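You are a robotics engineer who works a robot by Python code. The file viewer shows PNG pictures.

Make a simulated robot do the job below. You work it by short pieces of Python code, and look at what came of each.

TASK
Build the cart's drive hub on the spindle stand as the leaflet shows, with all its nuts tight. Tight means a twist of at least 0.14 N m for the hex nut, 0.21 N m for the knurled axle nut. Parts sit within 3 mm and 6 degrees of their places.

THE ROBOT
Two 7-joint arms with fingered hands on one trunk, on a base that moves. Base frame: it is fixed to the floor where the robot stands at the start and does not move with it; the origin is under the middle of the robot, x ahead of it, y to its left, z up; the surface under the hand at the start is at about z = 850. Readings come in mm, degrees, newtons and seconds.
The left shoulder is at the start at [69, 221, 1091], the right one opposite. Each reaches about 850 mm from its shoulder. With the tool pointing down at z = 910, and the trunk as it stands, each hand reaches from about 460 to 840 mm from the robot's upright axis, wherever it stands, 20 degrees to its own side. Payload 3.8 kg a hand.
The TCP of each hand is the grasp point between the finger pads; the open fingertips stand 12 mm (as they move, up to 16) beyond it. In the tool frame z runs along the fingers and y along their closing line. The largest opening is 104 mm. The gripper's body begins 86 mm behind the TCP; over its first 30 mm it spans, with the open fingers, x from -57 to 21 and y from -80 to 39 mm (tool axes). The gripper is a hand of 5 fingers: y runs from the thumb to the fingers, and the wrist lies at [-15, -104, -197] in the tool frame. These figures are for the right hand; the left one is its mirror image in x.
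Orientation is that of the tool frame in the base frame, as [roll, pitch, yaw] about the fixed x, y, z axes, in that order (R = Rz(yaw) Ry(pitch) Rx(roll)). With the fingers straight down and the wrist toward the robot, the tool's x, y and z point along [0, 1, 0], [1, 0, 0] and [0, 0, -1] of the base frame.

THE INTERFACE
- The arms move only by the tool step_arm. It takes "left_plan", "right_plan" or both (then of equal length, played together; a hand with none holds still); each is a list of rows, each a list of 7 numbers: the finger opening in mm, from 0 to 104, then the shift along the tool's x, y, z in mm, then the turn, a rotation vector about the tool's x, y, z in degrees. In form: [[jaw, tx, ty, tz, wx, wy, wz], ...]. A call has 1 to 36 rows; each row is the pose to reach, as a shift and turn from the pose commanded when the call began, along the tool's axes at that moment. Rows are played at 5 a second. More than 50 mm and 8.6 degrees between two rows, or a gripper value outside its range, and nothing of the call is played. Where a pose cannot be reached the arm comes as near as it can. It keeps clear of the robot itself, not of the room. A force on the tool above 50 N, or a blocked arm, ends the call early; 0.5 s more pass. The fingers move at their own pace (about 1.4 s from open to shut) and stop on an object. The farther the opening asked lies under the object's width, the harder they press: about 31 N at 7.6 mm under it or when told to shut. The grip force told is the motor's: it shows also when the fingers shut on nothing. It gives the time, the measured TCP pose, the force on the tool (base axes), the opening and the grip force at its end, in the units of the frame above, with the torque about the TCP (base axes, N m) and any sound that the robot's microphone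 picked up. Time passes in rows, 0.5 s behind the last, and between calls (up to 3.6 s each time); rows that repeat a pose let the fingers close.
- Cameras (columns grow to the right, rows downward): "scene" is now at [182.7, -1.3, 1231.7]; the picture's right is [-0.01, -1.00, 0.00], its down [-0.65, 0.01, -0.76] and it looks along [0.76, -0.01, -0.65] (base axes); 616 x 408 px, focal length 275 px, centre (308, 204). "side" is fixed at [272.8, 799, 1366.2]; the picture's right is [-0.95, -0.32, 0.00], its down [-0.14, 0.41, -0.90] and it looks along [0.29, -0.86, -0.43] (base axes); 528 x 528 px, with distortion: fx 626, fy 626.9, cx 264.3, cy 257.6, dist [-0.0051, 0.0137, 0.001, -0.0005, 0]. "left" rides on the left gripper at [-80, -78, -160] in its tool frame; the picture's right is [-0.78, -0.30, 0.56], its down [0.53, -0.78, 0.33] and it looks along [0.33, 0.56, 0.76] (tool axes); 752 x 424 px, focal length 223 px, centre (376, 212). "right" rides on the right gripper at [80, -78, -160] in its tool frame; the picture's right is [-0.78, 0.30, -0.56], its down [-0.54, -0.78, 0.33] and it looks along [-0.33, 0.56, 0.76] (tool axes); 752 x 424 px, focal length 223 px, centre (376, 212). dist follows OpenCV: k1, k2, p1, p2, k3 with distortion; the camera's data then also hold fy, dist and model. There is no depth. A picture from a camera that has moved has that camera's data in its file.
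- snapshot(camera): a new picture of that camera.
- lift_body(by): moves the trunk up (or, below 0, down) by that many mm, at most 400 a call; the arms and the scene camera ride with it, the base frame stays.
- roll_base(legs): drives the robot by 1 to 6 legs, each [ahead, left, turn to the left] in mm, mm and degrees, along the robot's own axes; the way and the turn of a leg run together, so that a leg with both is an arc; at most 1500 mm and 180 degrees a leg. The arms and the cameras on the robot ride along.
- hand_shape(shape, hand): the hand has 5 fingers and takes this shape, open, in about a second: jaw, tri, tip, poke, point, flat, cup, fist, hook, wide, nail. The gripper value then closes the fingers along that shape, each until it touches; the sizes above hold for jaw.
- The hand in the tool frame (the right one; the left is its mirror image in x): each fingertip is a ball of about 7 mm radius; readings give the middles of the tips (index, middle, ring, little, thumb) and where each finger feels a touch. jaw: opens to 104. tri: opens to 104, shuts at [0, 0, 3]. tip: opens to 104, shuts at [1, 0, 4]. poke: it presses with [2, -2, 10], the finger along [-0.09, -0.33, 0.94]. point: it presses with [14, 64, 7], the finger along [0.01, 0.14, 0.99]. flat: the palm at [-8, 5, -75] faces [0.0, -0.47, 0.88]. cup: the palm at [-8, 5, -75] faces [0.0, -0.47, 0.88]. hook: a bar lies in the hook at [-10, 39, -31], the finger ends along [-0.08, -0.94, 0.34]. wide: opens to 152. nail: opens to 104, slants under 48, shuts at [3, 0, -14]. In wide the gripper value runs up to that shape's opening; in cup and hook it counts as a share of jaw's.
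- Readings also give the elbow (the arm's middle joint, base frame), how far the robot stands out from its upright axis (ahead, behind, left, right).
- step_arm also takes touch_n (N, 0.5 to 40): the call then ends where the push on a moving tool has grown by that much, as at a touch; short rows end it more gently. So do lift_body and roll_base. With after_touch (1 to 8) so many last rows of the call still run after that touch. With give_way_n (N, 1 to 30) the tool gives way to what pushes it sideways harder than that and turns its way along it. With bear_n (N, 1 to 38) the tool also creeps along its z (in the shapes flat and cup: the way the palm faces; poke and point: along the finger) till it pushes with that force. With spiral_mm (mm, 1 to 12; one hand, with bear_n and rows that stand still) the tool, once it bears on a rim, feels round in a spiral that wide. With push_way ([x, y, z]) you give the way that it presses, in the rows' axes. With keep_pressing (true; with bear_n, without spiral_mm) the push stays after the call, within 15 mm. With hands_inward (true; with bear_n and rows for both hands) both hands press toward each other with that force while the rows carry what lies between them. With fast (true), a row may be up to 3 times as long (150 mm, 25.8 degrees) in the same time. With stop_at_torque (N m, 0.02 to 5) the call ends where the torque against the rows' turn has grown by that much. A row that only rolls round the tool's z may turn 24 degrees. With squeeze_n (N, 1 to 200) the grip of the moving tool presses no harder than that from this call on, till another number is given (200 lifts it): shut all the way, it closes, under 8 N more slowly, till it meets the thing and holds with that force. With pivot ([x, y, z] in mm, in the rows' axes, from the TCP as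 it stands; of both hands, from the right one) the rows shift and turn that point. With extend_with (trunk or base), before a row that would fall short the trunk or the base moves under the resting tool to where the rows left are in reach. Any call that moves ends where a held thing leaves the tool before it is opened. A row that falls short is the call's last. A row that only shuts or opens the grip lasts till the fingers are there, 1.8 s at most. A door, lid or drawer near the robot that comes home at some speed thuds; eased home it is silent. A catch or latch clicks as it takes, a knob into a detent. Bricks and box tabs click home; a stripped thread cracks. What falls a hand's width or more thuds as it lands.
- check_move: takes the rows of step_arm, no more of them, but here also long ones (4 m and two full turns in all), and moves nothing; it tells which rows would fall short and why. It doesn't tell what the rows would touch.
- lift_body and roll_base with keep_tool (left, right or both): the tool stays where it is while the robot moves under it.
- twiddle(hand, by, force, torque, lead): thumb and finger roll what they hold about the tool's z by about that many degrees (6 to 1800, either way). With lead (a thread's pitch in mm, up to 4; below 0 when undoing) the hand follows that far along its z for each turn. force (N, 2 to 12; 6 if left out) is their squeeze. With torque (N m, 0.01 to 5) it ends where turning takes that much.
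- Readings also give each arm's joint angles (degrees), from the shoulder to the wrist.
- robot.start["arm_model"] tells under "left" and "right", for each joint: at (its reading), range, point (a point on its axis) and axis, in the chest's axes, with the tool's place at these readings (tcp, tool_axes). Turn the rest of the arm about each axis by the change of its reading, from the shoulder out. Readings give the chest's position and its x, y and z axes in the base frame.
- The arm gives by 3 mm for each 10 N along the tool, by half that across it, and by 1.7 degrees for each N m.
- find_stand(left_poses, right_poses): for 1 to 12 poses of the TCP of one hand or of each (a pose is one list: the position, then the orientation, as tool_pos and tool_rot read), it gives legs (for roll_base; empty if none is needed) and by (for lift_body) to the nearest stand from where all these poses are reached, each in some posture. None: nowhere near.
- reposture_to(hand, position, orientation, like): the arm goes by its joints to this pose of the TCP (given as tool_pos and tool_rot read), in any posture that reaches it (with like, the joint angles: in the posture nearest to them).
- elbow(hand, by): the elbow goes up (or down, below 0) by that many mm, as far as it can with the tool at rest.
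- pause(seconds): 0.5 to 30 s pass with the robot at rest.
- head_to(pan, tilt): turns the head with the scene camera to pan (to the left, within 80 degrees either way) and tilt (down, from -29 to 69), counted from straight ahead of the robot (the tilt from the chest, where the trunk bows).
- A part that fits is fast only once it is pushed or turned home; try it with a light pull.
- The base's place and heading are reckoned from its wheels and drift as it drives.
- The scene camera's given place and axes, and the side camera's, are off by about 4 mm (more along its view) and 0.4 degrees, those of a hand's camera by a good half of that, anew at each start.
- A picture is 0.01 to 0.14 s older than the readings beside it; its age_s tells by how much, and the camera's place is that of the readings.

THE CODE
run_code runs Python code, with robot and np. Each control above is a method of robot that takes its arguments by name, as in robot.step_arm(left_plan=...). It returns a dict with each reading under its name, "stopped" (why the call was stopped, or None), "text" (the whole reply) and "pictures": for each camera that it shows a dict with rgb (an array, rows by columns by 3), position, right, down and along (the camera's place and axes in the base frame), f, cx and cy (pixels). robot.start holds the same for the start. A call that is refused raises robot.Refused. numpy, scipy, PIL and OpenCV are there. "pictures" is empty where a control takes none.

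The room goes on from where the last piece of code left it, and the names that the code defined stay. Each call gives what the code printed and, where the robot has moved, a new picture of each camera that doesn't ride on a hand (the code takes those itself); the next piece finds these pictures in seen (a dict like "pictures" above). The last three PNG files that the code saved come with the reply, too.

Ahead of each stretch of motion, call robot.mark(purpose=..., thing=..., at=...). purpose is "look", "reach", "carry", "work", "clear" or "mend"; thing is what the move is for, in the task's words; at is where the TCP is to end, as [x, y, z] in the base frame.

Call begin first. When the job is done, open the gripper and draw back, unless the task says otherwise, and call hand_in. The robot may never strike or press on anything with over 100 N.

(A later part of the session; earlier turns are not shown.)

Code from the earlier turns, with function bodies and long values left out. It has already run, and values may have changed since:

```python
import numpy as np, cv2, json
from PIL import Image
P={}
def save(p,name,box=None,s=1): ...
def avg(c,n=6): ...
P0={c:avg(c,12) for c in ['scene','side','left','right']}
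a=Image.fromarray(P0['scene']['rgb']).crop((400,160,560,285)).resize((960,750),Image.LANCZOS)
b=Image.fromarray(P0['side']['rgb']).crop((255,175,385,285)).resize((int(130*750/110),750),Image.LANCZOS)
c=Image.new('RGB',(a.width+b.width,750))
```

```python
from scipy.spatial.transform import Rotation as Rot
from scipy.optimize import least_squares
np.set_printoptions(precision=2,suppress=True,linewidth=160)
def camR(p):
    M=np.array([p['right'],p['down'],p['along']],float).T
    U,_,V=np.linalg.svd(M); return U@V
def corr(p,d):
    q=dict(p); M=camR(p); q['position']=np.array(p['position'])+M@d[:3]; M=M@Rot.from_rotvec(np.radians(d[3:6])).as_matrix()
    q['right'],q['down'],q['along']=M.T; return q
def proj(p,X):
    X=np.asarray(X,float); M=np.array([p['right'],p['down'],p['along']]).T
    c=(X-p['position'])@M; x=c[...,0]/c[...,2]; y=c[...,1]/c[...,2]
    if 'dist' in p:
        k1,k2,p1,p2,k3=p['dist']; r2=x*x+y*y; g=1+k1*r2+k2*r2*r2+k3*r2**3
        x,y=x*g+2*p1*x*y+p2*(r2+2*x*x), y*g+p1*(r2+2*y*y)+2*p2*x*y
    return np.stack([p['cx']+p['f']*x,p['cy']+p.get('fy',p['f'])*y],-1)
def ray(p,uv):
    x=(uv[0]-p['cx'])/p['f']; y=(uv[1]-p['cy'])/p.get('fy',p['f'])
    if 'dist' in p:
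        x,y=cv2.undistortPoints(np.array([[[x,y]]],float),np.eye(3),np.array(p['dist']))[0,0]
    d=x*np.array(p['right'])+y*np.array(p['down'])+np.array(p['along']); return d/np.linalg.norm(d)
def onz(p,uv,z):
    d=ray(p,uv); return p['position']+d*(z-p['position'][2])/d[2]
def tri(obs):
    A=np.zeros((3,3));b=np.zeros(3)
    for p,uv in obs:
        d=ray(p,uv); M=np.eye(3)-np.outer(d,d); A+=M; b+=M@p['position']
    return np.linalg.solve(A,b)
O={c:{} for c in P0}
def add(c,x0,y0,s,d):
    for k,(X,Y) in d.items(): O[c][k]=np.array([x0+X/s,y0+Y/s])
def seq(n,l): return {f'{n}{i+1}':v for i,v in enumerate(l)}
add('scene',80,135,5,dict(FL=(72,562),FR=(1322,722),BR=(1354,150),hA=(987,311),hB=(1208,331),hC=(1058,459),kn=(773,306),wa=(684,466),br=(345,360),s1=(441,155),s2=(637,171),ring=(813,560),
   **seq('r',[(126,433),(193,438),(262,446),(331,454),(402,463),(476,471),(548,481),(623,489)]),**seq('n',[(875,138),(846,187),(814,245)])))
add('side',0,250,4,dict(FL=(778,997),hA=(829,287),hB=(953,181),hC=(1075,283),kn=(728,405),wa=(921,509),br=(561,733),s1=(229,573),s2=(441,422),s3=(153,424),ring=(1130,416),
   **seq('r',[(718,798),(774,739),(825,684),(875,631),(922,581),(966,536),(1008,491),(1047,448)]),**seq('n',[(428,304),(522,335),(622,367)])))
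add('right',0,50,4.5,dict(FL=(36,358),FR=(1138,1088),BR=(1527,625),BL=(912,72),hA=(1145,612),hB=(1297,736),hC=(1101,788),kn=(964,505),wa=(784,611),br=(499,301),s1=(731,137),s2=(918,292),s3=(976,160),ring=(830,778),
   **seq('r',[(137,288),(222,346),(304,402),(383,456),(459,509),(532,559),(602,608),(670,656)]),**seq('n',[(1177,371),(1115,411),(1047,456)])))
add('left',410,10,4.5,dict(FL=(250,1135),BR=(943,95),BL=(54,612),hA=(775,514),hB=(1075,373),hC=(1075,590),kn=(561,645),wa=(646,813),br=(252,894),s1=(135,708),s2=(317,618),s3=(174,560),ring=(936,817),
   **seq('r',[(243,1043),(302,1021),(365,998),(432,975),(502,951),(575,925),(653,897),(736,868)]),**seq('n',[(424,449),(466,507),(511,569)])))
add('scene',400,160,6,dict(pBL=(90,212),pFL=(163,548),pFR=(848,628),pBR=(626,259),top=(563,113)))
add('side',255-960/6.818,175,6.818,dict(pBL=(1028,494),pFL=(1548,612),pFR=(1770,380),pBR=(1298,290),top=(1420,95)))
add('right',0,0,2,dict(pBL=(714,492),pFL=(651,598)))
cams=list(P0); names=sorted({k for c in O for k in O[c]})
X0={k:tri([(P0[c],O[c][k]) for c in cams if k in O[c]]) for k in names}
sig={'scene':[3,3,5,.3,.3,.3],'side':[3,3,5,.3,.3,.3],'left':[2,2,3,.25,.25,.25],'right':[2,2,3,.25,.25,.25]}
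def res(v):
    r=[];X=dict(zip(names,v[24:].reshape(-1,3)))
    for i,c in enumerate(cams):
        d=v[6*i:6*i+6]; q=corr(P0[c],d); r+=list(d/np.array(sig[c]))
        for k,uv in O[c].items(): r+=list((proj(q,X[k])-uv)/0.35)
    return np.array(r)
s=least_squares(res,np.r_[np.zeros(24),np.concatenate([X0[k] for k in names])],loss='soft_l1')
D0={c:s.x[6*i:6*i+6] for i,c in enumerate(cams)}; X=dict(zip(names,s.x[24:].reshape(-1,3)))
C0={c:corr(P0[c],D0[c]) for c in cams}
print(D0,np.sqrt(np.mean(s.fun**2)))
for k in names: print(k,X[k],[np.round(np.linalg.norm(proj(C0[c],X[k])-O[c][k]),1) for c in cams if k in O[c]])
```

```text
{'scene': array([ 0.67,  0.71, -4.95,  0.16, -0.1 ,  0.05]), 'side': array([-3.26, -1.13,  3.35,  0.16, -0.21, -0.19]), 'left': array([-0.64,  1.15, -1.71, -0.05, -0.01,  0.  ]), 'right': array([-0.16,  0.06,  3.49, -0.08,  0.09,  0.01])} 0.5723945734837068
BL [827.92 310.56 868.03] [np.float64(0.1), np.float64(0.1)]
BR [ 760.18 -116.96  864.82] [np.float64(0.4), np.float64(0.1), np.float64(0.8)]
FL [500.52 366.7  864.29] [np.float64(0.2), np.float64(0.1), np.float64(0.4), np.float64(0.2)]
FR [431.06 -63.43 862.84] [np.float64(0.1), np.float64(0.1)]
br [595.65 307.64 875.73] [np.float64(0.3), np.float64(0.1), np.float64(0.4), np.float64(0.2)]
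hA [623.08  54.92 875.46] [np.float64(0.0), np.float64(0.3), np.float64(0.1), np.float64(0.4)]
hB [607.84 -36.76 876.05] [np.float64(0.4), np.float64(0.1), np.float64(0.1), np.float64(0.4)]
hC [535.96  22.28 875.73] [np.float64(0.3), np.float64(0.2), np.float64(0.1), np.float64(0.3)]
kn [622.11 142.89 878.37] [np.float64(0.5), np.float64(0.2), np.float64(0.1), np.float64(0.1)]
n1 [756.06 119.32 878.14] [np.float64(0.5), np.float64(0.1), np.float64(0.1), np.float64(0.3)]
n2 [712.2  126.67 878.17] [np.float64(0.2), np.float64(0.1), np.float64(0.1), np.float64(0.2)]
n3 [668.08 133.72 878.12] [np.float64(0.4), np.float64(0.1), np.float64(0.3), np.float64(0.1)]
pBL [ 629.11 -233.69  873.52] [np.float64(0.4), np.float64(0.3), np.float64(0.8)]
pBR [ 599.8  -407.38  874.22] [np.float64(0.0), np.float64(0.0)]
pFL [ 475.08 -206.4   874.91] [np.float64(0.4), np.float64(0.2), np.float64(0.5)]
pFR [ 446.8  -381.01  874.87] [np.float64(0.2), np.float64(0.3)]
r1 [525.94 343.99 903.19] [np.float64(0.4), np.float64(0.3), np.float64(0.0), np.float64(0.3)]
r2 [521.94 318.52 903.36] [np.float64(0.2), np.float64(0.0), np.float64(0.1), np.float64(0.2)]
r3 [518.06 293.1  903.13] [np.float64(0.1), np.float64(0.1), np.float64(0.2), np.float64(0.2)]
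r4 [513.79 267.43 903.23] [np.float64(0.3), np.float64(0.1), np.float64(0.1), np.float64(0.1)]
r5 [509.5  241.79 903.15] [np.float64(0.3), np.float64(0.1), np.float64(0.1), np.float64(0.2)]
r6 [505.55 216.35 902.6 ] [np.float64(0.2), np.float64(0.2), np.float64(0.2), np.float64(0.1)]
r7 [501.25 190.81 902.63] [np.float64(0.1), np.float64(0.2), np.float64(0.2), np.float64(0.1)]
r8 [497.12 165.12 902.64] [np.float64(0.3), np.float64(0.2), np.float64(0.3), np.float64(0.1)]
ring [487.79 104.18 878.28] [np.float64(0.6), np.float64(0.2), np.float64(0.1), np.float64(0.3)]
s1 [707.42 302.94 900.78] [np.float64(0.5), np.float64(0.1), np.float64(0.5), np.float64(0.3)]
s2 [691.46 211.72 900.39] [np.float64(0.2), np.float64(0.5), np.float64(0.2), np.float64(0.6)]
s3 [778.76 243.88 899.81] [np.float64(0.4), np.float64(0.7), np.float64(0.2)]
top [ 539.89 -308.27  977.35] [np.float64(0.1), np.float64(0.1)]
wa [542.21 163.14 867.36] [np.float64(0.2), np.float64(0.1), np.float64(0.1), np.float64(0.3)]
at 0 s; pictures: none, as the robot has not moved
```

```python
from scipy.ndimage import map_coordinates, gaussian_filter
from PIL import ImageDraw
def circ(c,r,n=90,a0=0,a1=360):
    a=np.radians(np.linspace(a0,a1,n)); return np.stack([c[0]+r*np.cos(a),c[1]+r*np.sin(a),np.full(n,c[2])],1)
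def samp(p,uv):
    im=p['rgb'].astype(np.float32)
    return np.stack([map_coordinates(im[...,k],[uv[...,1]-.5,uv[...,0]-.5],order=1,mode='nearest') for k in range(3)],-1)
def fitcirc(views,c,r,fix=(),w=2.0,it=4,mask=None,verbose=False):
    v=np.array([*c,r],float); free=[i for i in range(4) if i not in fix]
    for t in range(it):
        obs=[]
        for p in views:
            a=np.radians(np.arange(0,360,4.)); 
            def pts(v,a): return np.stack([v[0]+v[3]*np.cos(a),v[1]+v[3]*np.sin(a),np.full(len(a),v[2])],1)
            if mask is not None: a=a[mask(p,pts(v,a),v)]
            if len(a)==0: continue
            u=proj(p,pts(v,a)); tg=proj(p,pts(v,a+.01))-u; n=np.stack([tg[:,1],-tg[:,0]],1); n/=np.linalg.norm(n,axis=1)[:,None]
            ww=w if t<it-2 else min(w,1.3)
            ts=np.arange(-ww,ww+.01,.1); S=u[:,None]+ts[None,:,None]*n[:,None]
            g=np.linalg.norm(samp(p,S+.5*n[:,None])-samp(p,S-.5*n[:,None]),axis=-1)
            k=g.argmax(1); gm=g.max(1); ok=(k>0)&(k<len(ts)-1)&(gm>8)&(u[:,0]>2)&(u[:,1]>2)&(u[:,0]<p['rgb'].shape[1]-2)&(u[:,1]<p['rgb'].shape[0]-2)
            obs.append((p,a[ok],S[np.arange(len(a)),k][ok],n[ok]))
        def rs(x):
            vv=v.copy(); vv[free]=x
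            return np.concatenate([((proj(p,pts(vv,a))-e)*n).sum(1) for p,a,e,n in obs])
        s=least_squares(rs,v[free],loss='cauchy',f_scale=.3); v[free]=s.x
    if verbose: print(v,len(s.fun),np.median(abs(s.fun)))
    return v
def tile(p,center,half,curves=(),size=480,pts=()):
    u=proj(p,center); d=(np.array(center)-p['position'])@p['along']; h=half*p['f']/d*np.sqrt(np.linalg.norm(np.array(center)-p['position'])/d)
    s=size/(2*h); M=np.array([[1/s,0,u[0]-h+.5/s-.5],[0,1/s,u[1]-h+.5/s-.5]])
    im=cv2.warpAffine(p['rgb'],M,(size,size),flags=cv2.INTER_CUBIC|cv2.WARP_INVERSE_MAP)
    im=Image.fromarray(im); dr=ImageDraw.Draw(im)
    cols=['#00ff00','#ff00ff','#00ffff','#ffff00','#ff4000','#ffffff']
    for i,cv in enumerate(curves):
        q=(proj(p,cv)-u+h)*s
        for x,y in q: dr.point((x,y),fill=cols[i%6]); dr.point((x+1,y),fill=cols[i%6])
    for i,pt in enumerate(pts):
        x,y=(proj(p,pt)-u+h)*s; dr.line((x-5,y,x+5,y),fill=cols[i%6]); dr.line((x,y-5,x,y+5),fill=cols[i%6])
    return im
def grid(ims,name,nc=4):
    w,h=ims[0].size; nr=(len(ims)+nc-1)//nc; G=Image.new('RGB',(w*min(nc,len(ims)),h*nr))
    for i,im in enumerate(ims): G.paste(im,((i%nc)*w,(i//nc)*h))
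    G.save(name)
V0=[C0[c] for c in cams]
F={}
F['br_o']=fitcirc(V0,X['br'],35,w=3,verbose=True); F['br_i']=fitcirc(V0,X['br'],13,verbose=True)
F['wa_o']=fitcirc(V0,X['wa'],22,w=3,verbose=True); F['wa_i']=fitcirc(V0,X['wa'],5.5,verbose=True)
hc=(X['s1']+X['s2']+X['s3'])/3; sc=(X['hA']+X['hB']+X['hC'])/3; print(hc,sc,[np.linalg.norm((X[k]-hc)[:2]) for k in ['s1','s2','s3']],[np.linalg.norm((X[k]-sc)[:2]) for k in ['hA','hB','hC']])
F['sp_i']=fitcirc(V0,sc,35,w=3,verbose=True)
cg=tri([(C0['scene'],(80+553/5,135+375/5)),(C0['side'],(735/4,250+565/4)),(C0['right'],(702/4.5,50+457/4.5)),(C0['left'],(410+446/4.5,10+818/4.5))]);print(cg)
F['cg_o']=fitcirc(V0,cg,28,w=3,verbose=True)
rd=tri([(C0['scene'],(80+973/5,135+152/5)),(C0['side'],(525/4,250+251/4)),(C0['right'],(1248/4.5,50+444/4.5)),(C0['left'],(410+541/4.5,10+394/4.5))]);print(rd)
F['rd_o']=fitcirc(V0,rd,27,w=3,verbose=True);F['rd_i']=fitcirc(V0,rd,13,w=3,verbose=True)
ht=tri([(C0['scene'],(80+556/5,135+93/5)),(C0['side'],(265/4,250+422/4)),(C0['right'],(875/4.5,50+160/4.5)),(C0['left'],(410+196/4.5,10+607/4.5))]);print(ht)
F['hb_i']=fitcirc(V0,ht,26,w=3,verbose=True)
ct=tri([(C0['scene'],(80+1155/5,135+137/5)),(C0['side'],(698/4,250+105/4)),(C0['right'],(1365/4.5,50+558/4.5)),(C0['left'],(410+800/4.5,10+240/4.5))]);print(ct)
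F['cp_t']=fitcirc(V0,ct,18,w=2,verbose=True)
def cc(k): return circ(F[k][:3],F[k][3])
grid([tile(p,F['br_o'][:3],50,[cc('br_o'),cc('br_i')],400) for p in V0]+[tile(p,F['cg_o'][:3],42,[cc('cg_o')],400) for p in V0]+[tile(p,F['rd_o'][:3],42,[cc('rd_o'),cc('rd_i')],400) for p in V0],'a.png')
grid([tile(p,F['hb_i'][:3]-[0,0,25],80,[cc('hb_i')],400) for p in V0]+[tile(p,F['cp_t'][:3]-[0,0,15],50,[cc('cp_t')],400) for p in V0]+[tile(p,F['wa_o'][:3],35,[cc('wa_o'),cc('wa_i')],400) for p in V0],'b.png')
```

```text
[595.84 307.3  875.8   37.59] 346 0.30188728356336797
[595.86 307.46 876.14  14.97] 345 0.19974504802226245
[542.01 163.28 866.88  21.54] 349 0.20608008155991156
[542.27 163.21 866.93   6.45] 355 0.19705932764549833
[725.88 252.85 900.32] [588.96  13.48 875.75] [np.float64(53.385159071819814), np.float64(53.630982465501), np.float64(53.638087758143776)] [np.float64(53.678681692213296), np.float64(53.666730419726555), np.float64(53.72894093090745)]
[588.77  13.58 875.43  36.21] 356 0.20031090967578175
[580.87 221.74 877.37]
[581.83 222.04 877.19  27.13] 324 0.21326809562233429
[743.77  69.88 876.37]
[744.24  69.51 875.94  29.65] 344 0.2836379462293245
[744.7   69.42 876.28  15.28] 359 0.2036338865252296
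[726.34 253.37 919.69]
[726.75 253.15 919.78  27.58] 343 0.29002648640455264
[709.18 -15.62 904.04]
[711.7  -15.95 904.07  21.48] 337 0.20326712850952075
at 0 s; pictures: a.png, b.png
```

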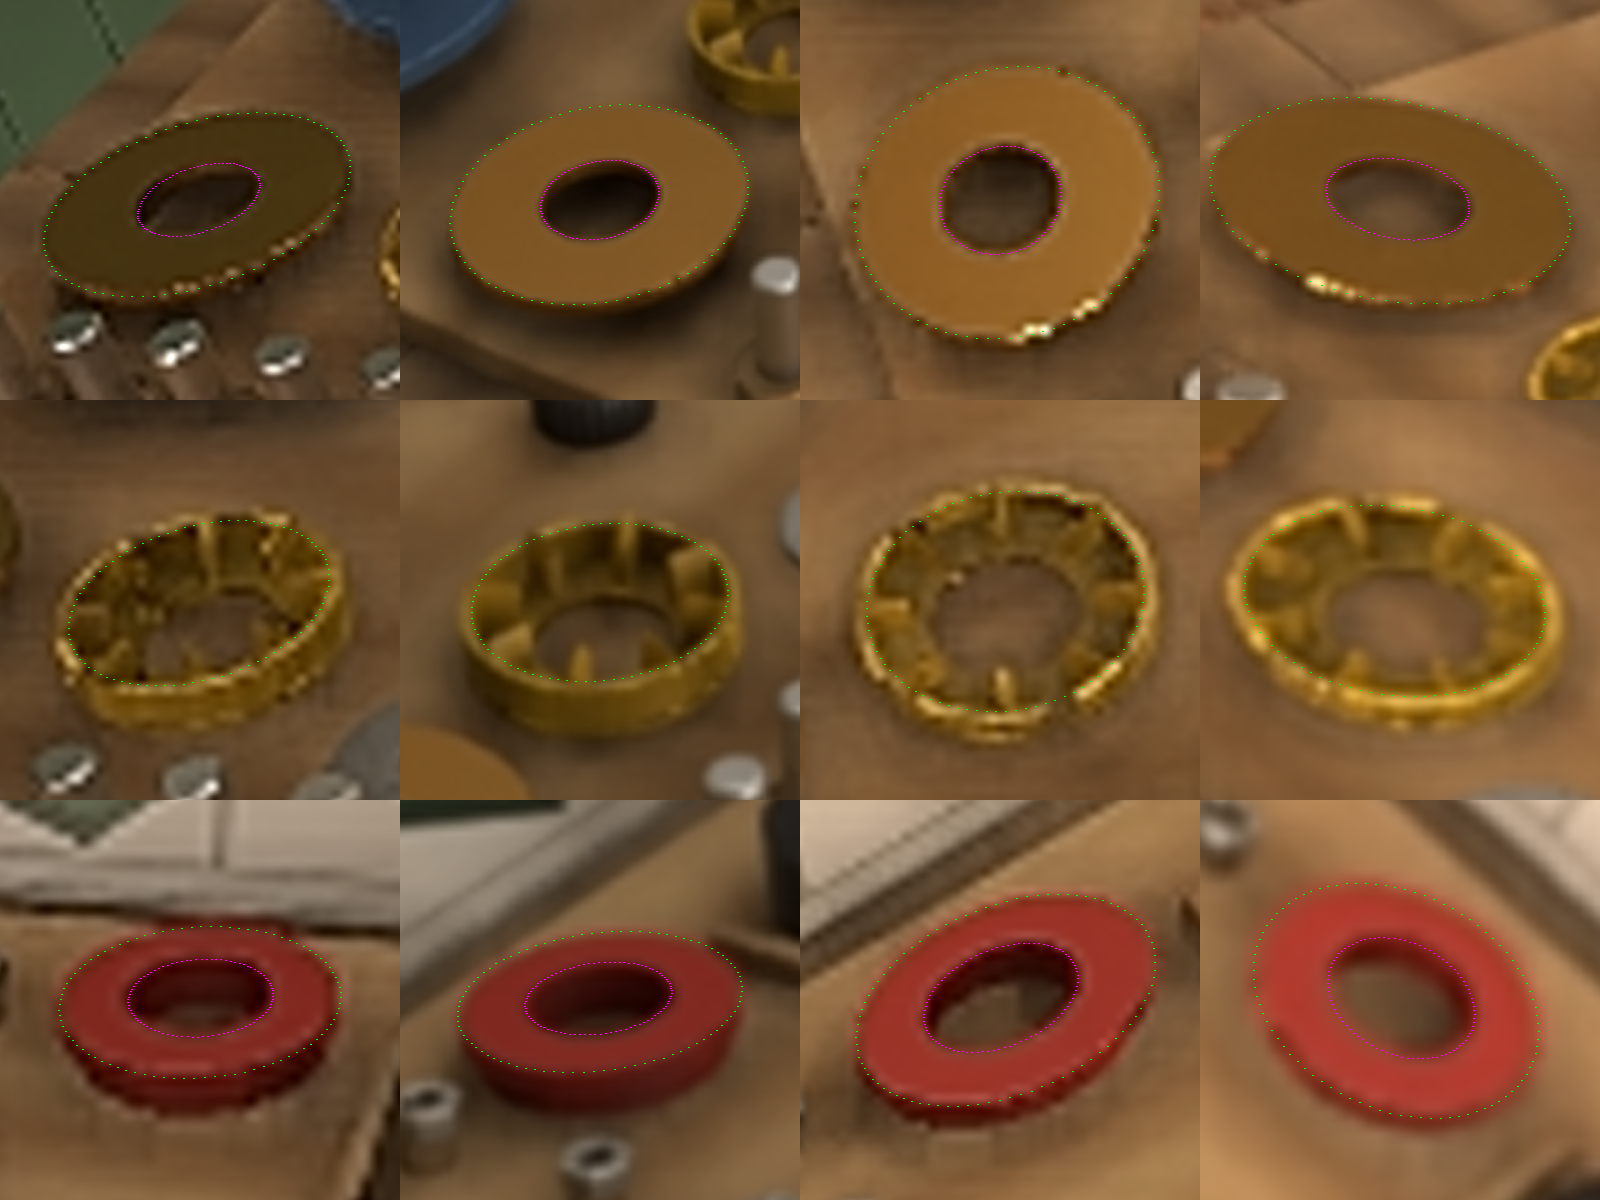

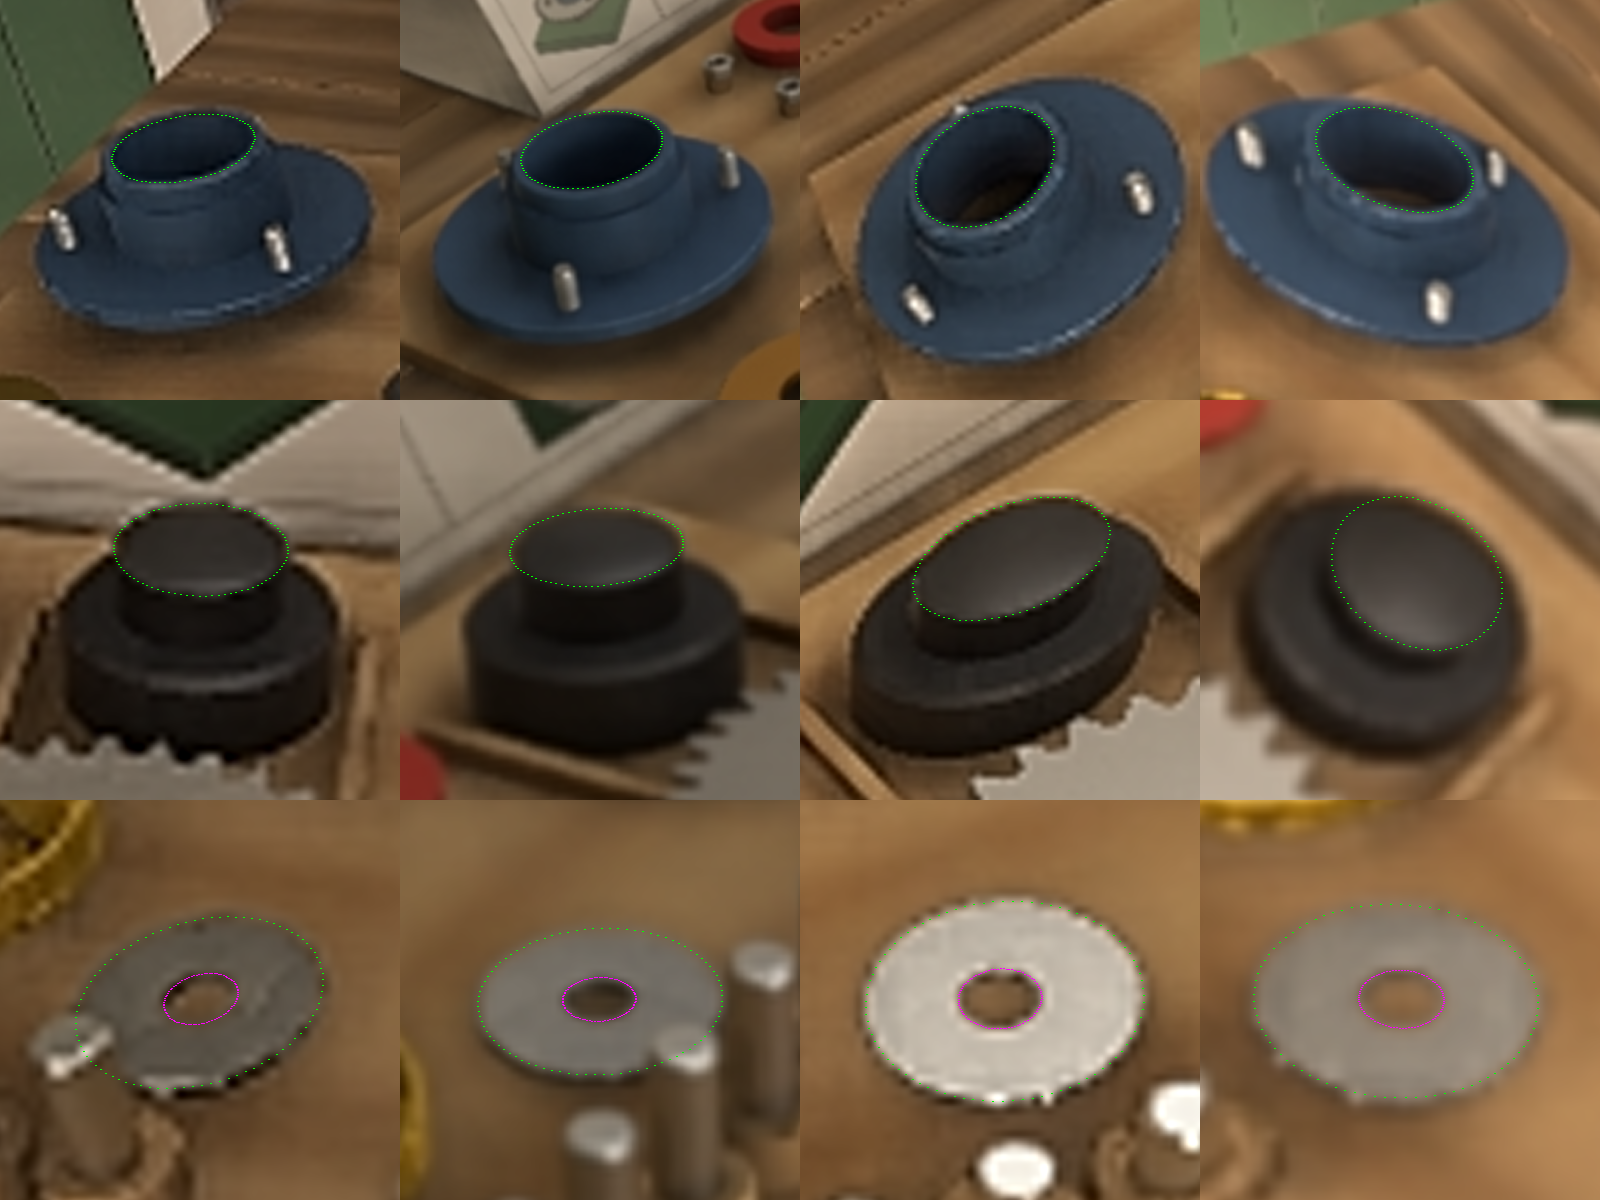

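```python
pc=(X['pBL']+X['pBR']+X['pFL']+X['pFR'])/4; print(pc)
V2=[C0['scene'],C0['side']]
sh=tri([(C0['scene'],(400+532/6,160+177/6)),(C0['side'],(255+(1418-960)/6.818,175+168/6.818))]); print(sh)
co=tri([(C0['scene'],(400+440/6,160+350/6)),(C0['side'],(255+(1413-960)/6.818,175+385/6.818))]); print(co)
F['sh']=fitcirc(V2,sh,14,verbose=True); F['co']=fitcirc(V2,co,27,w=3,verbose=True)
F['fl']=fitcirc(V0,[726,253,882],68,w=4,verbose=True)
cs=[cc('sh'),cc('co'),circ([*F['co'][:2],874.5],F['co'][3]),circ(X['top'],6),circ(F['co'][:3],14.2)]
hcx=F['hb_i'][:2]
hs=[cc('hb_i'),cc('fl'),circ([*hcx,919.7],32),circ([*hcx,910],35.5),circ([*hcx,F['fl'][2]],35.5),circ([*hcx,864.5],35.5)]
grid([tile(p,sh-[0,0,30],75,cs,750) for p in V2]+[tile(p,F['hb_i'][:3]-[0,0,25],80,hs,750) for p in V2],'a.png',2)
# leaflet
Lc={'TL':[('scene',(235+85/6,20+76/6)),('right',(666/2,9/2))],'TR':[('scene',(235+1128/6,20+108/6)),('right',(906/2,286/2)),('side',(678/5,90+82/5))],'BL':[('scene',(235+58/6,20+808/6)),('right',(1183/4.5,50+277/4.5)),('side',(248/5,90+1268/5)),('left',(410+283/4.5,10+455/4.5))],'BR':[('scene',(235+1020/6,20+882/6)),('right',(752/2,424/2)),('side',(1025/5,90+765/5))]}
Lp={k:tri([(C0[c],uv) for c,uv in v]) for k,v in Lc.items()}; print(Lp)
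def leaf(p,W=1500,H=1150,box=(0,0,1,1)):
    a,b=np.meshgrid(np.linspace(box[0],box[2],W),np.linspace(box[1],box[3],H)); a=a[...,None];b=b[...,None]
    Xs=(1-b)*((1-a)*Lp['TL']+a*Lp['TR'])+b*((1-a)*Lp['BL']+a*Lp['BR'])
    u=proj(p,Xs).astype(np.float32)-.5
    return cv2.remap(p['rgb'],u[...,0],u[...,1],cv2.INTER_CUBIC)
Image.fromarray(leaf(C0['right'])).save('b.png')
```

```text
[ 537.7  -307.12  874.38]
[ 539.8  -309.11  955.61]
[ 538.51 -308.35  890.33]
[ 538.84 -308.15  955.93   14.71] 148 0.27389495721455465
[ 537.51 -307.11  891.31   29.77] 141 0.2090239978989062
[726.53 252.96 882.04  67.74] 305 0.3034448754668789
{'TL': array([ 983.7 ,  133.8 , 1114.87]), 'TR': array([ 911.72, -279.71, 1114.17]), 'BL': array([831.68, 158.85, 855.64]), 'BR': array([ 767.51, -256.39,  854.95])}
at 0 s; pictures: a.png, b.png
```

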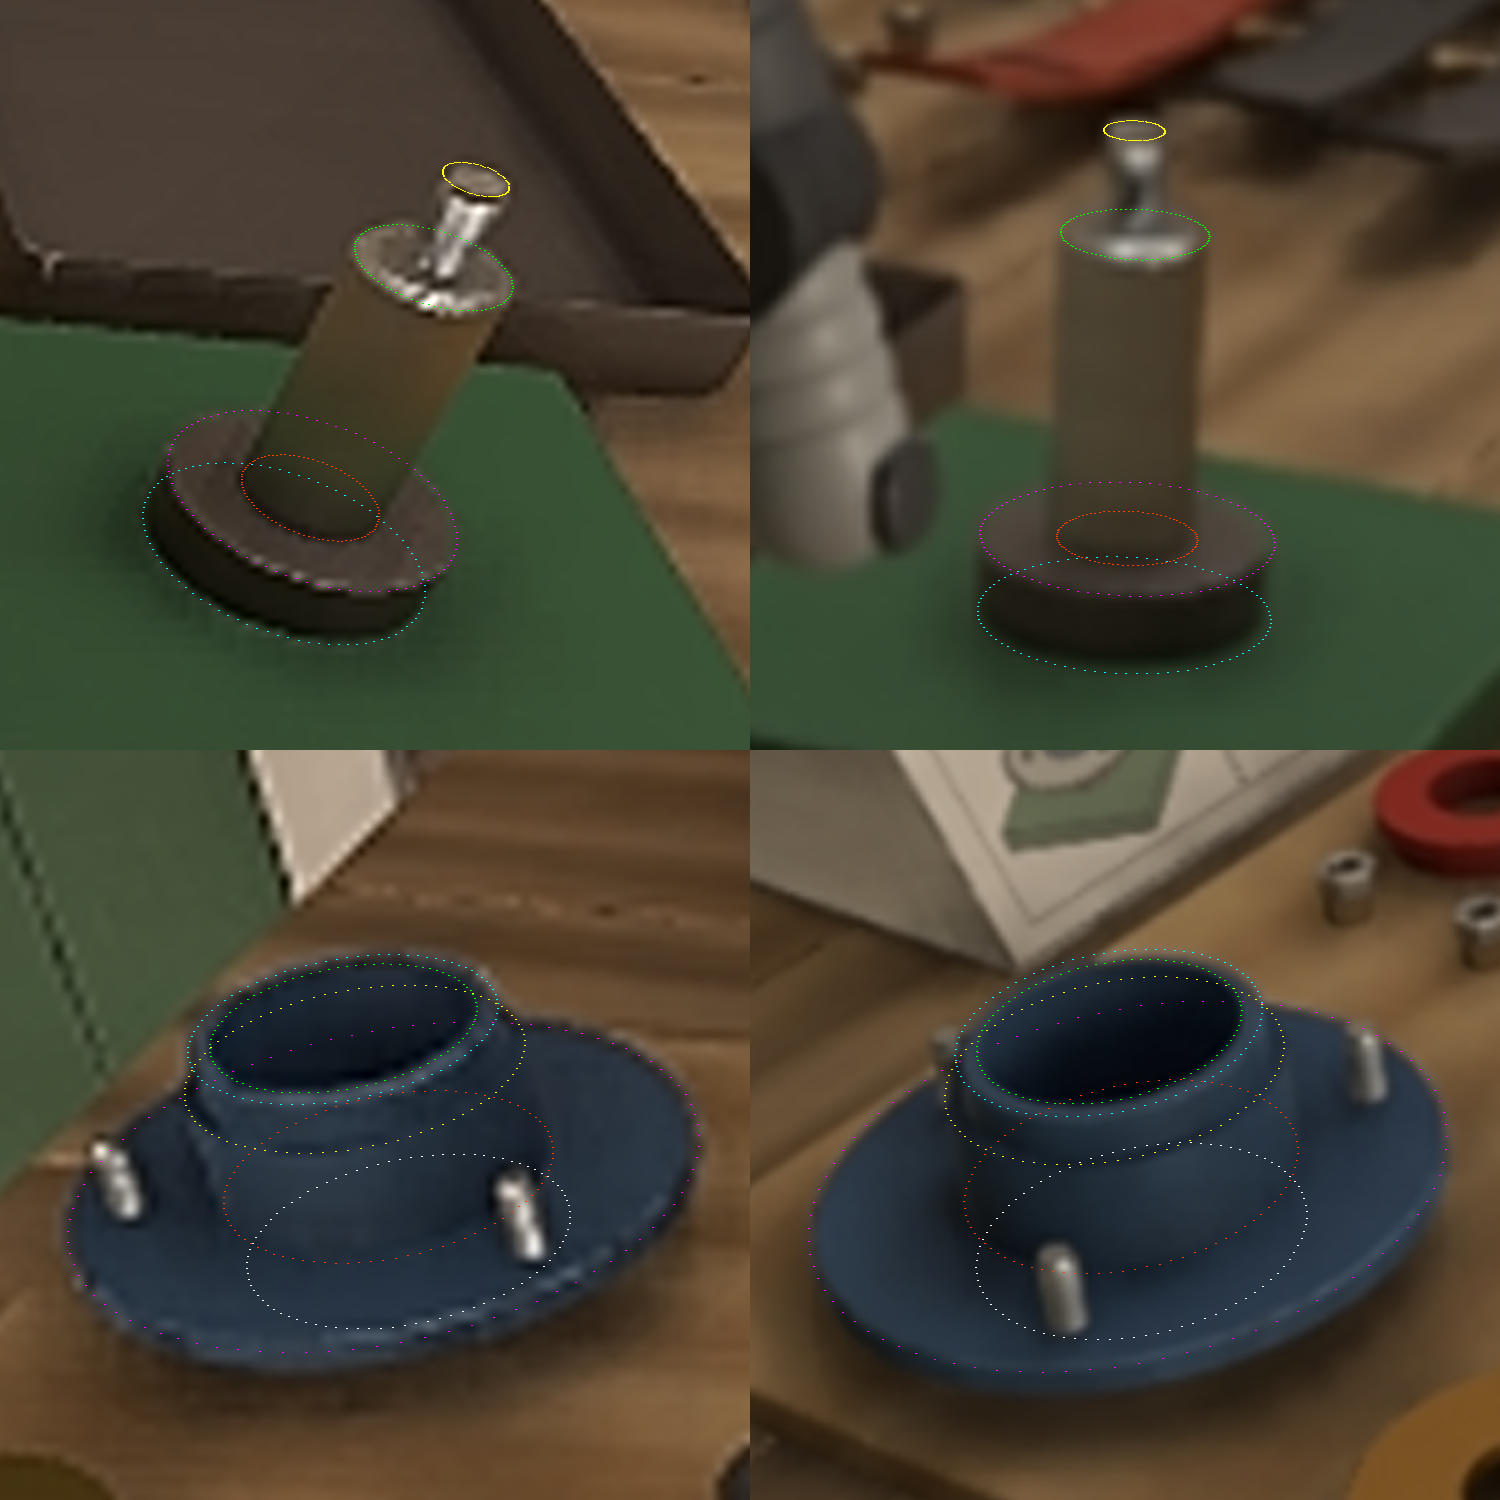

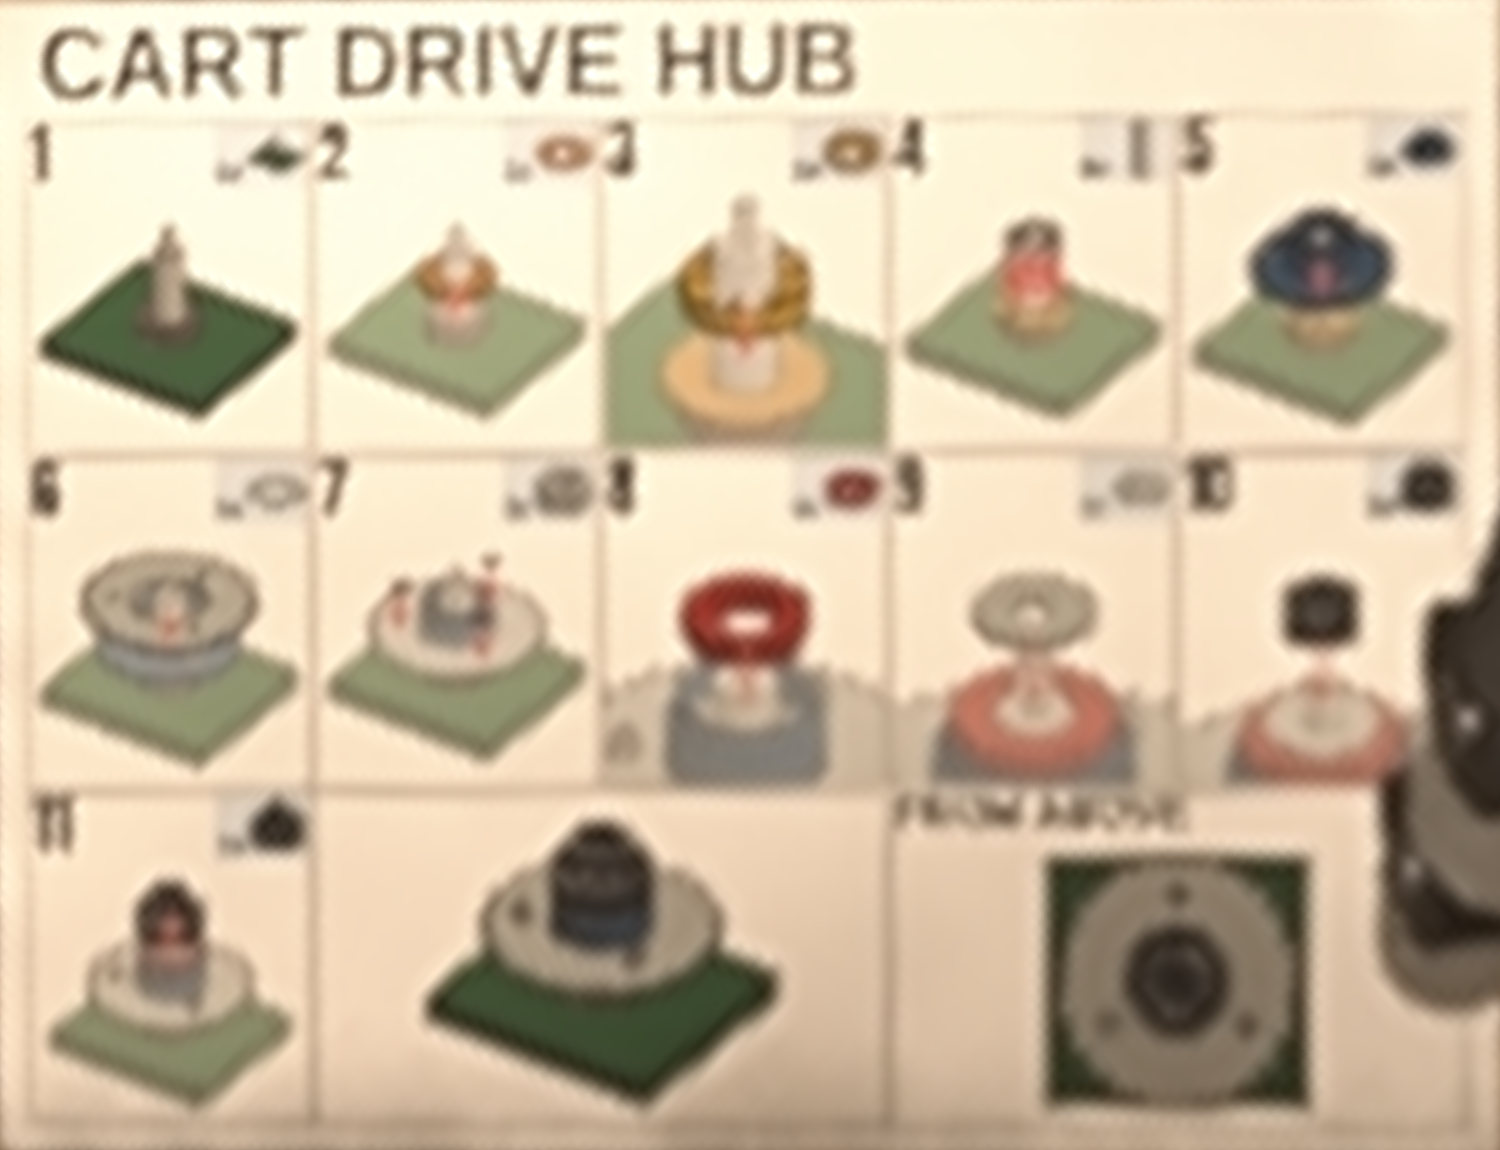

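```python
def ortho(p,c,half,z,size=700):
    # top view: up = +x, left = +y
    a=np.linspace(half,-half,size); Y,Xx=np.meshgrid(c[1]+a,c[0]+a)
    u=proj(p,np.stack([Xx,Y,np.full_like(Xx,z)],-1)).astype(np.float32)-.5
    return Image.fromarray(cv2.remap(p['rgb'],u[...,0],u[...,1],cv2.INTER_CUBIC))
grid([ortho(p,F['sp_i'],100,875.5,700) for p in V0],'a.png',2)
for uv in [(72,254),(300,290),(600,342)]: print('bench edge',onz(C0['scene'],uv,853))
for uv in [(240/2,678/2),(440/2,740/2),(140/2,695/2),(350/2,695/2)]: print('base',onz(C0['right'],uv,200),onz(C0['right'],uv,300))
AM=robot.start['arm_model']
def fk(h,q):
    m=AM[h]; R=np.eye(3); t=np.zeros(3); pts=[];axs=[]
    for i in range(7):
        a=np.array(m['axis'][i]); a=a/np.linalg.norm(a); p=np.array(m['point'][i])
        pts.append(R@p+t); axs.append(R@a)
        Ri=Rot.from_rotvec(a*np.radians(q[i]-m['at'][i])).as_matrix()
        t=t+R@(p-Ri@p); R=R@Ri
    return R@np.array(m['tcp'])+t, R@np.array(m['tool_axes']).T, np.array(pts), np.array(axs)
def Rdown(psi): return Rot.from_euler('xyz',[180,0,90+psi],degrees=True).as_matrix()
def ik(h,pos,Rt,q0,chest,it=60):
    cp,cR=chest; pos=cR.T@(np.array(pos)-cp); Rt=cR.T@Rt; lim=np.array(AM[h]['range']); q=np.array(q0,float); mid=lim.mean(1); hw=(lim[:,1]-lim[:,0])/2
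    for k in range(it):
        p,R,pts,axs=fk(h,q); e=np.r_[pos-p,200*Rot.from_matrix(Rt@R.T).as_rotvec()]
        J=np.r_[np.cross(axs,p-pts).T,200*axs.T]
        Ji=J.T@np.linalg.inv(J@J.T+100*np.eye(6)); g=-((q-mid)/hw)**5*.15*(k<it-10)
        dq=Ji@e+(np.eye(7)-Ji@J)@g; dq*=min(1,.35/abs(dq).max())
        q=np.clip(q+np.degrees(dq),lim[:,0]+1,lim[:,1]-1)
    return q,np.linalg.norm(e)
st=robot.start; CH=(np.array(st['chest position']),np.array(st['chest axes']).T)
def chest_at(dx,dy,th):
    Rz=Rot.from_euler('z',th,degrees=True).as_matrix(); return (Rz@CH[0]+[dx,dy,0],Rz@CH[1])
def scan(h,pos,chest,psis=range(-150,151,30)):
    q0,e=ik(h,pos,Rdown(0),AM[h]['at'],chest,100); out={}
    for sgn in (1,-1):
        q=q0
        for ps in sorted([p for p in psis if p*sgn>=0],key=abs):
            q,e=ik(h,pos,Rdown(ps),q,chest,40); out[ps]=(e,q)
    return out
for b in [(0,0,0),(0,-100,-9),(30,-150,-9)]:
    ch=chest_at(*b); print(b)
    for h,nm,pos in [('left','stand',(538,-307,930)),('right','stand',(538,-307,930)),('left','hub',(726,253,905)),('left','r1',(526,344,900)),('right','r5',(509,242,900))]:
        o=scan(h,pos,ch); print(' ',h,nm,[k for k in sorted(o) if o[k][0]<2])
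```

```text
bench edge [496.05 408.99 853.  ]
bench edge [419.3    6.78 853.  ]
bench edge [ 334.93 -398.43  853.  ]
base [210.55 168.71 200.  ] [224.79 152.88 300.  ]
base [ 206.4  -166.51  200.  ] [ 220.99 -154.22  300.  ]
base [157.97 259.75 200.  ] [176.62 236.28 300.  ]
base [231.17  12.53 200.  ] [243.68   9.8  300.  ]
(0, 0, 0)
  left stand []
  right stand [-120, -90, -60, -30, 0]
  left hub [-30, 0, 30, 60]
  left r1 [-120, -90, -60, -30, 0, 30, 60, 90, 120]
  right r5 [0, 30, 60]
(0, -100, -9)
  left stand [-120, -90, -60, -30, 0, 30]
  right stand [-120, -90, -60, -30, 0, 30]
  left hub [-30, 0, 30, 60, 90]
  left r1 [-90, -60, -30, 0, 30, 60, 90]
  right r5 []
(30, -150, -9)
  left stand [-150, -120, -90, -60, -30, 0, 30, 60]
  right stand [-120, -90, -60, -30, 0, 30]
  left hub [-30, 0, 30, 60, 90]
  left r1 [-90, -60, -30, 0, 30, 60, 90]
  right r5 []
at 0 s; pictures: a.png
```

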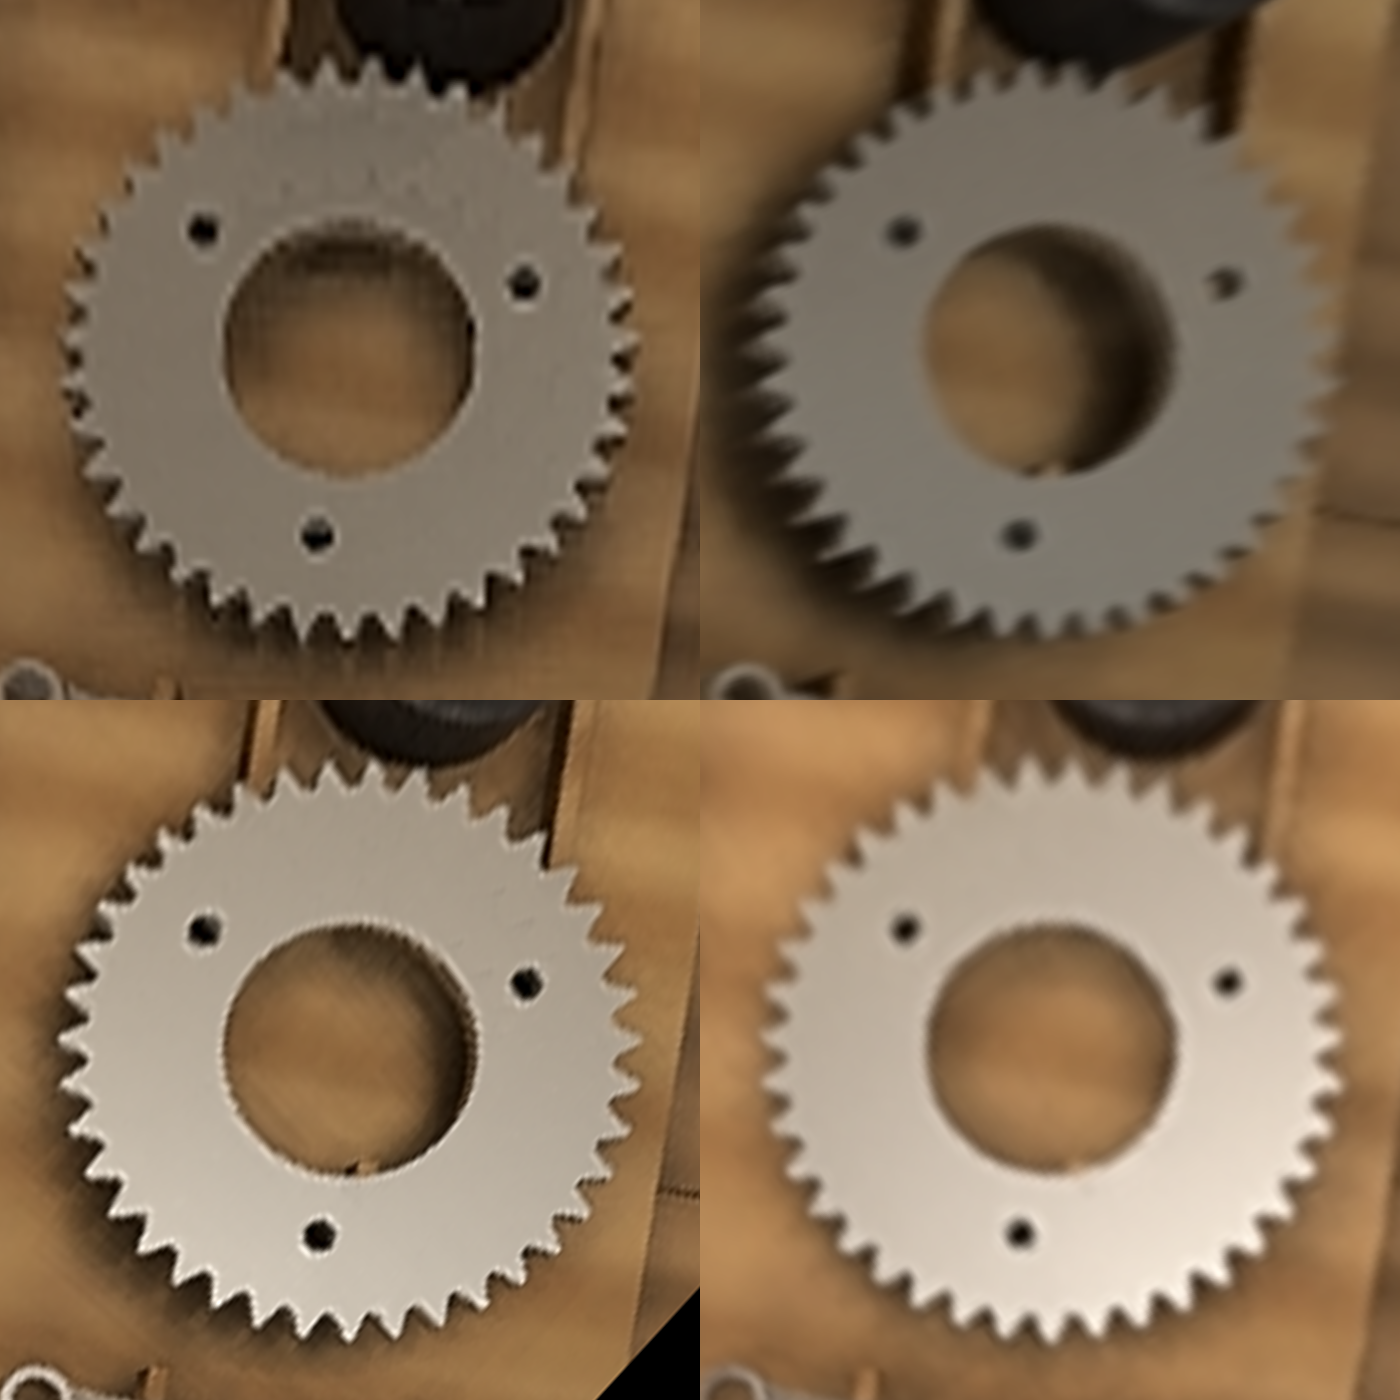

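```python
S0=np.array([538.,-307.5])
for b in [(10,-140,-10),(25,-180,-10),(10,-220,-10),(10,-180,-18)]:
    ch=chest_at(*b); print(b)
    q,e=ik('left',[*S0,930],Rdown(-45),AM['left']['at'],ch,100)
    for sg in (1,-1):
        qq=q; s=''
        for ps in np.arange(-45,-45+sg*140,sg*22.5):
            a=np.radians(ps+90); qq,e=ik('left',[S0[0]+21*np.cos(a),S0[1]+21*np.sin(a),930],Rdown(ps),qq,ch,40); s+=f' {ps:.0f}:{e:.0f}'
            if abs(ps+135)<1 or abs(ps-45)<1: s+=str(np.round(qq))
        print('  ',s)
    for h,nm,pos,ps in [('left','hub',(726,253,905),0),('left','hub',(726,253,905),20),('left','n1',(756,119,875),0),('left','r1',(526,344,900),-9),('right','spr',(578,-75,875),20),('right','spr',(578,-75,875),-9),('left','spr',(600,100,875),-9),('right','sprS',(520,-395,930),-9),('right','sprS',(520,-395,930),-40)]:
        q,e=ik(h,pos,Rdown(ps),AM[h]['at'],ch,100); print('    ',h,nm,ps,round(e,1),np.round(q))
L=[[726,253,905,180,0,90],[526,344,900,180,0,81],[756,119,875,180,0,90],[553,-322,930,180,0,-45],[523,-292,930,180,0,135],[600,100,875,180,0,81]]
Rr=[[578,-75,875,180,0,90],[520,-395,930,180,0,81]]
print(robot.find_stand(left_poses=L,right_poses=Rr)['text'])
```

```text
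(10, -140, -10)
    -45:0 -22:0 0:0 22:0 45:0[ 122.   -5. -107.   74.   86. -102.  129.] 68:0 90:42
    -45:0 -68:0 -90:0 -112:0 -135:0[ 99.  -7. -68.  30. 106. -97. -85.] -158:20 -180:43
     left hub 0 0.0 [ 72.  63. -43.  69.  65. -67.   9.]
     left hub 20 0.0 [ 75.  63. -49.  73.  52. -72.  36.]
     left n1 0 0.0 [ 76.  50. -52.  71.  53. -67.  25.]
     left r1 -9 0.0 [ 81. 111. -75. 102. 102. -48. -10.]
     right spr 20 0.0 [ 109.    3. -102.   81. -112.   57. -122.]
     right spr -9 0.0 [ 111.   -6. -104.   76. -115.   73.  -92.]
     left spr -9 0.0 [ 55.  77. -42. 114.  61. -65.  37.]
     right sprS -9 0.0 [ 109.   56.  -92.  117. -117.   74. -117.]
     right sprS -40 0.0 [ 119.   45. -104.  113. -116.   89.  -82.]
(25, -180, -10)
    -45:0 -22:0 0:0 22:0 45:0[ 126.    2. -109.   87.   89. -100.  133.] 68:0 90:0
    -45:0 -68:0 -90:0 -112:0 -135:0[ 96.   7. -70.  53. 110. -94. -77.] -158:0 -180:19
     left hub 0 0.0 [ 69.  67. -40.  68.  69. -66.   4.]
     left hub 20 0.0 [ 72.  67. -46.  73.  55. -70.  32.]
     left n1 0 0.0 [ 73.  56. -49.  74.  56. -66.  22.]
     left r1 -9 0.0 [ 88. 112. -81.  97. 106. -51. -18.]
     right spr 20 0.0 [ 109.   -3. -101.   79. -113.   59. -118.]
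     right spr -9 0.0 [ 111.  -12. -103.   72. -115.   75.  -91.]
     left spr -9 0.0 [ 47.  87. -38. 115.  67. -57.  34.]
     right sprS -9 0.0 [ 111.   52.  -94.  120. -118.   76. -109.]
     right sprS -40 0.0 [ 123.   40. -106.  115. -113.   90.  -75.]
(10, -220, -10)
    -45:0 -22:0 0:0 22:0 45:0[ 126.   10. -110.   93.   86. -100.  132.] 68:0 90:0
    -45:0 -68:0 -90:0 -112:0 -135:0[ 96.  13. -71.  55. 112. -96. -79.] -158:0 -180:31
     left hub 0 0.0 [ 74.  62. -39.  54.  68. -66.  -7.]
     left hub 20 0.0 [ 74.  63. -43.  61.  55. -68.  22.]
     left n1 0 0.0 [ 74.  54. -46.  65.  58. -65.  13.]
     left r1 -9 0.0 [ 89. 107. -81.  85. 110. -53. -27.]
     right spr 20 0.0 [ 107.  -12. -100.   66. -112.   59. -122.]
     right spr -9 0.0 [ 107.  -22. -101.   56. -115.   75.  -96.]
     left spr -9 0.0 [ 48.  89. -38. 109.  73. -53.  26.]
     right sprS -9 0.0 [ 114.   44.  -97.  116. -117.   76. -104.]
     right sprS -40 0.0 [ 124.   31. -107.  109. -110.   89.  -72.]
(10, -180, -18)
    -45:0 -22:0 0:0 22:0 45:0[ 127.   13. -112.   93.   88. -101.  136.] 68:0 90:0
    -45:0 -68:0 -90:0 -112:0 -135:0[ 94.  20. -69.  62. 111. -93. -74.] -158:0 -180:8
     left hub 0 0.0 [ 59.  80. -36.  69.  77. -61.   4.]
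     left hub 20 0.0 [ 62.  80. -41.  75.  62. -66.  33.]
     left n1 0 0.0 [ 65.  67. -43.  77.  61. -64.  23.]
     left r1 -9 0.0 [ 99. 121. -88.  95. 104. -54. -21.]
     right spr 20 0.0 [ 106.  -16.  -99.   64. -110.   56. -129.]
     right spr -9 33.8 [ 106.  -22.  -98.   56. -118.   74. -101.]
     left spr -9 0.0 [ 53. 104. -51. 117.  74. -45.  36.]
     right sprS -9 0.0 [ 113.   38.  -97.  109. -115.   71. -112.]
     right sprS -40 0.0 [ 122.   26. -106.  104. -111.   85.  -79.]
legs: [[150.0, -225.0, 0.0], [0.0, 0.0, -15.0]]
by: 0.0
at 0 s; pictures: scene, side
```

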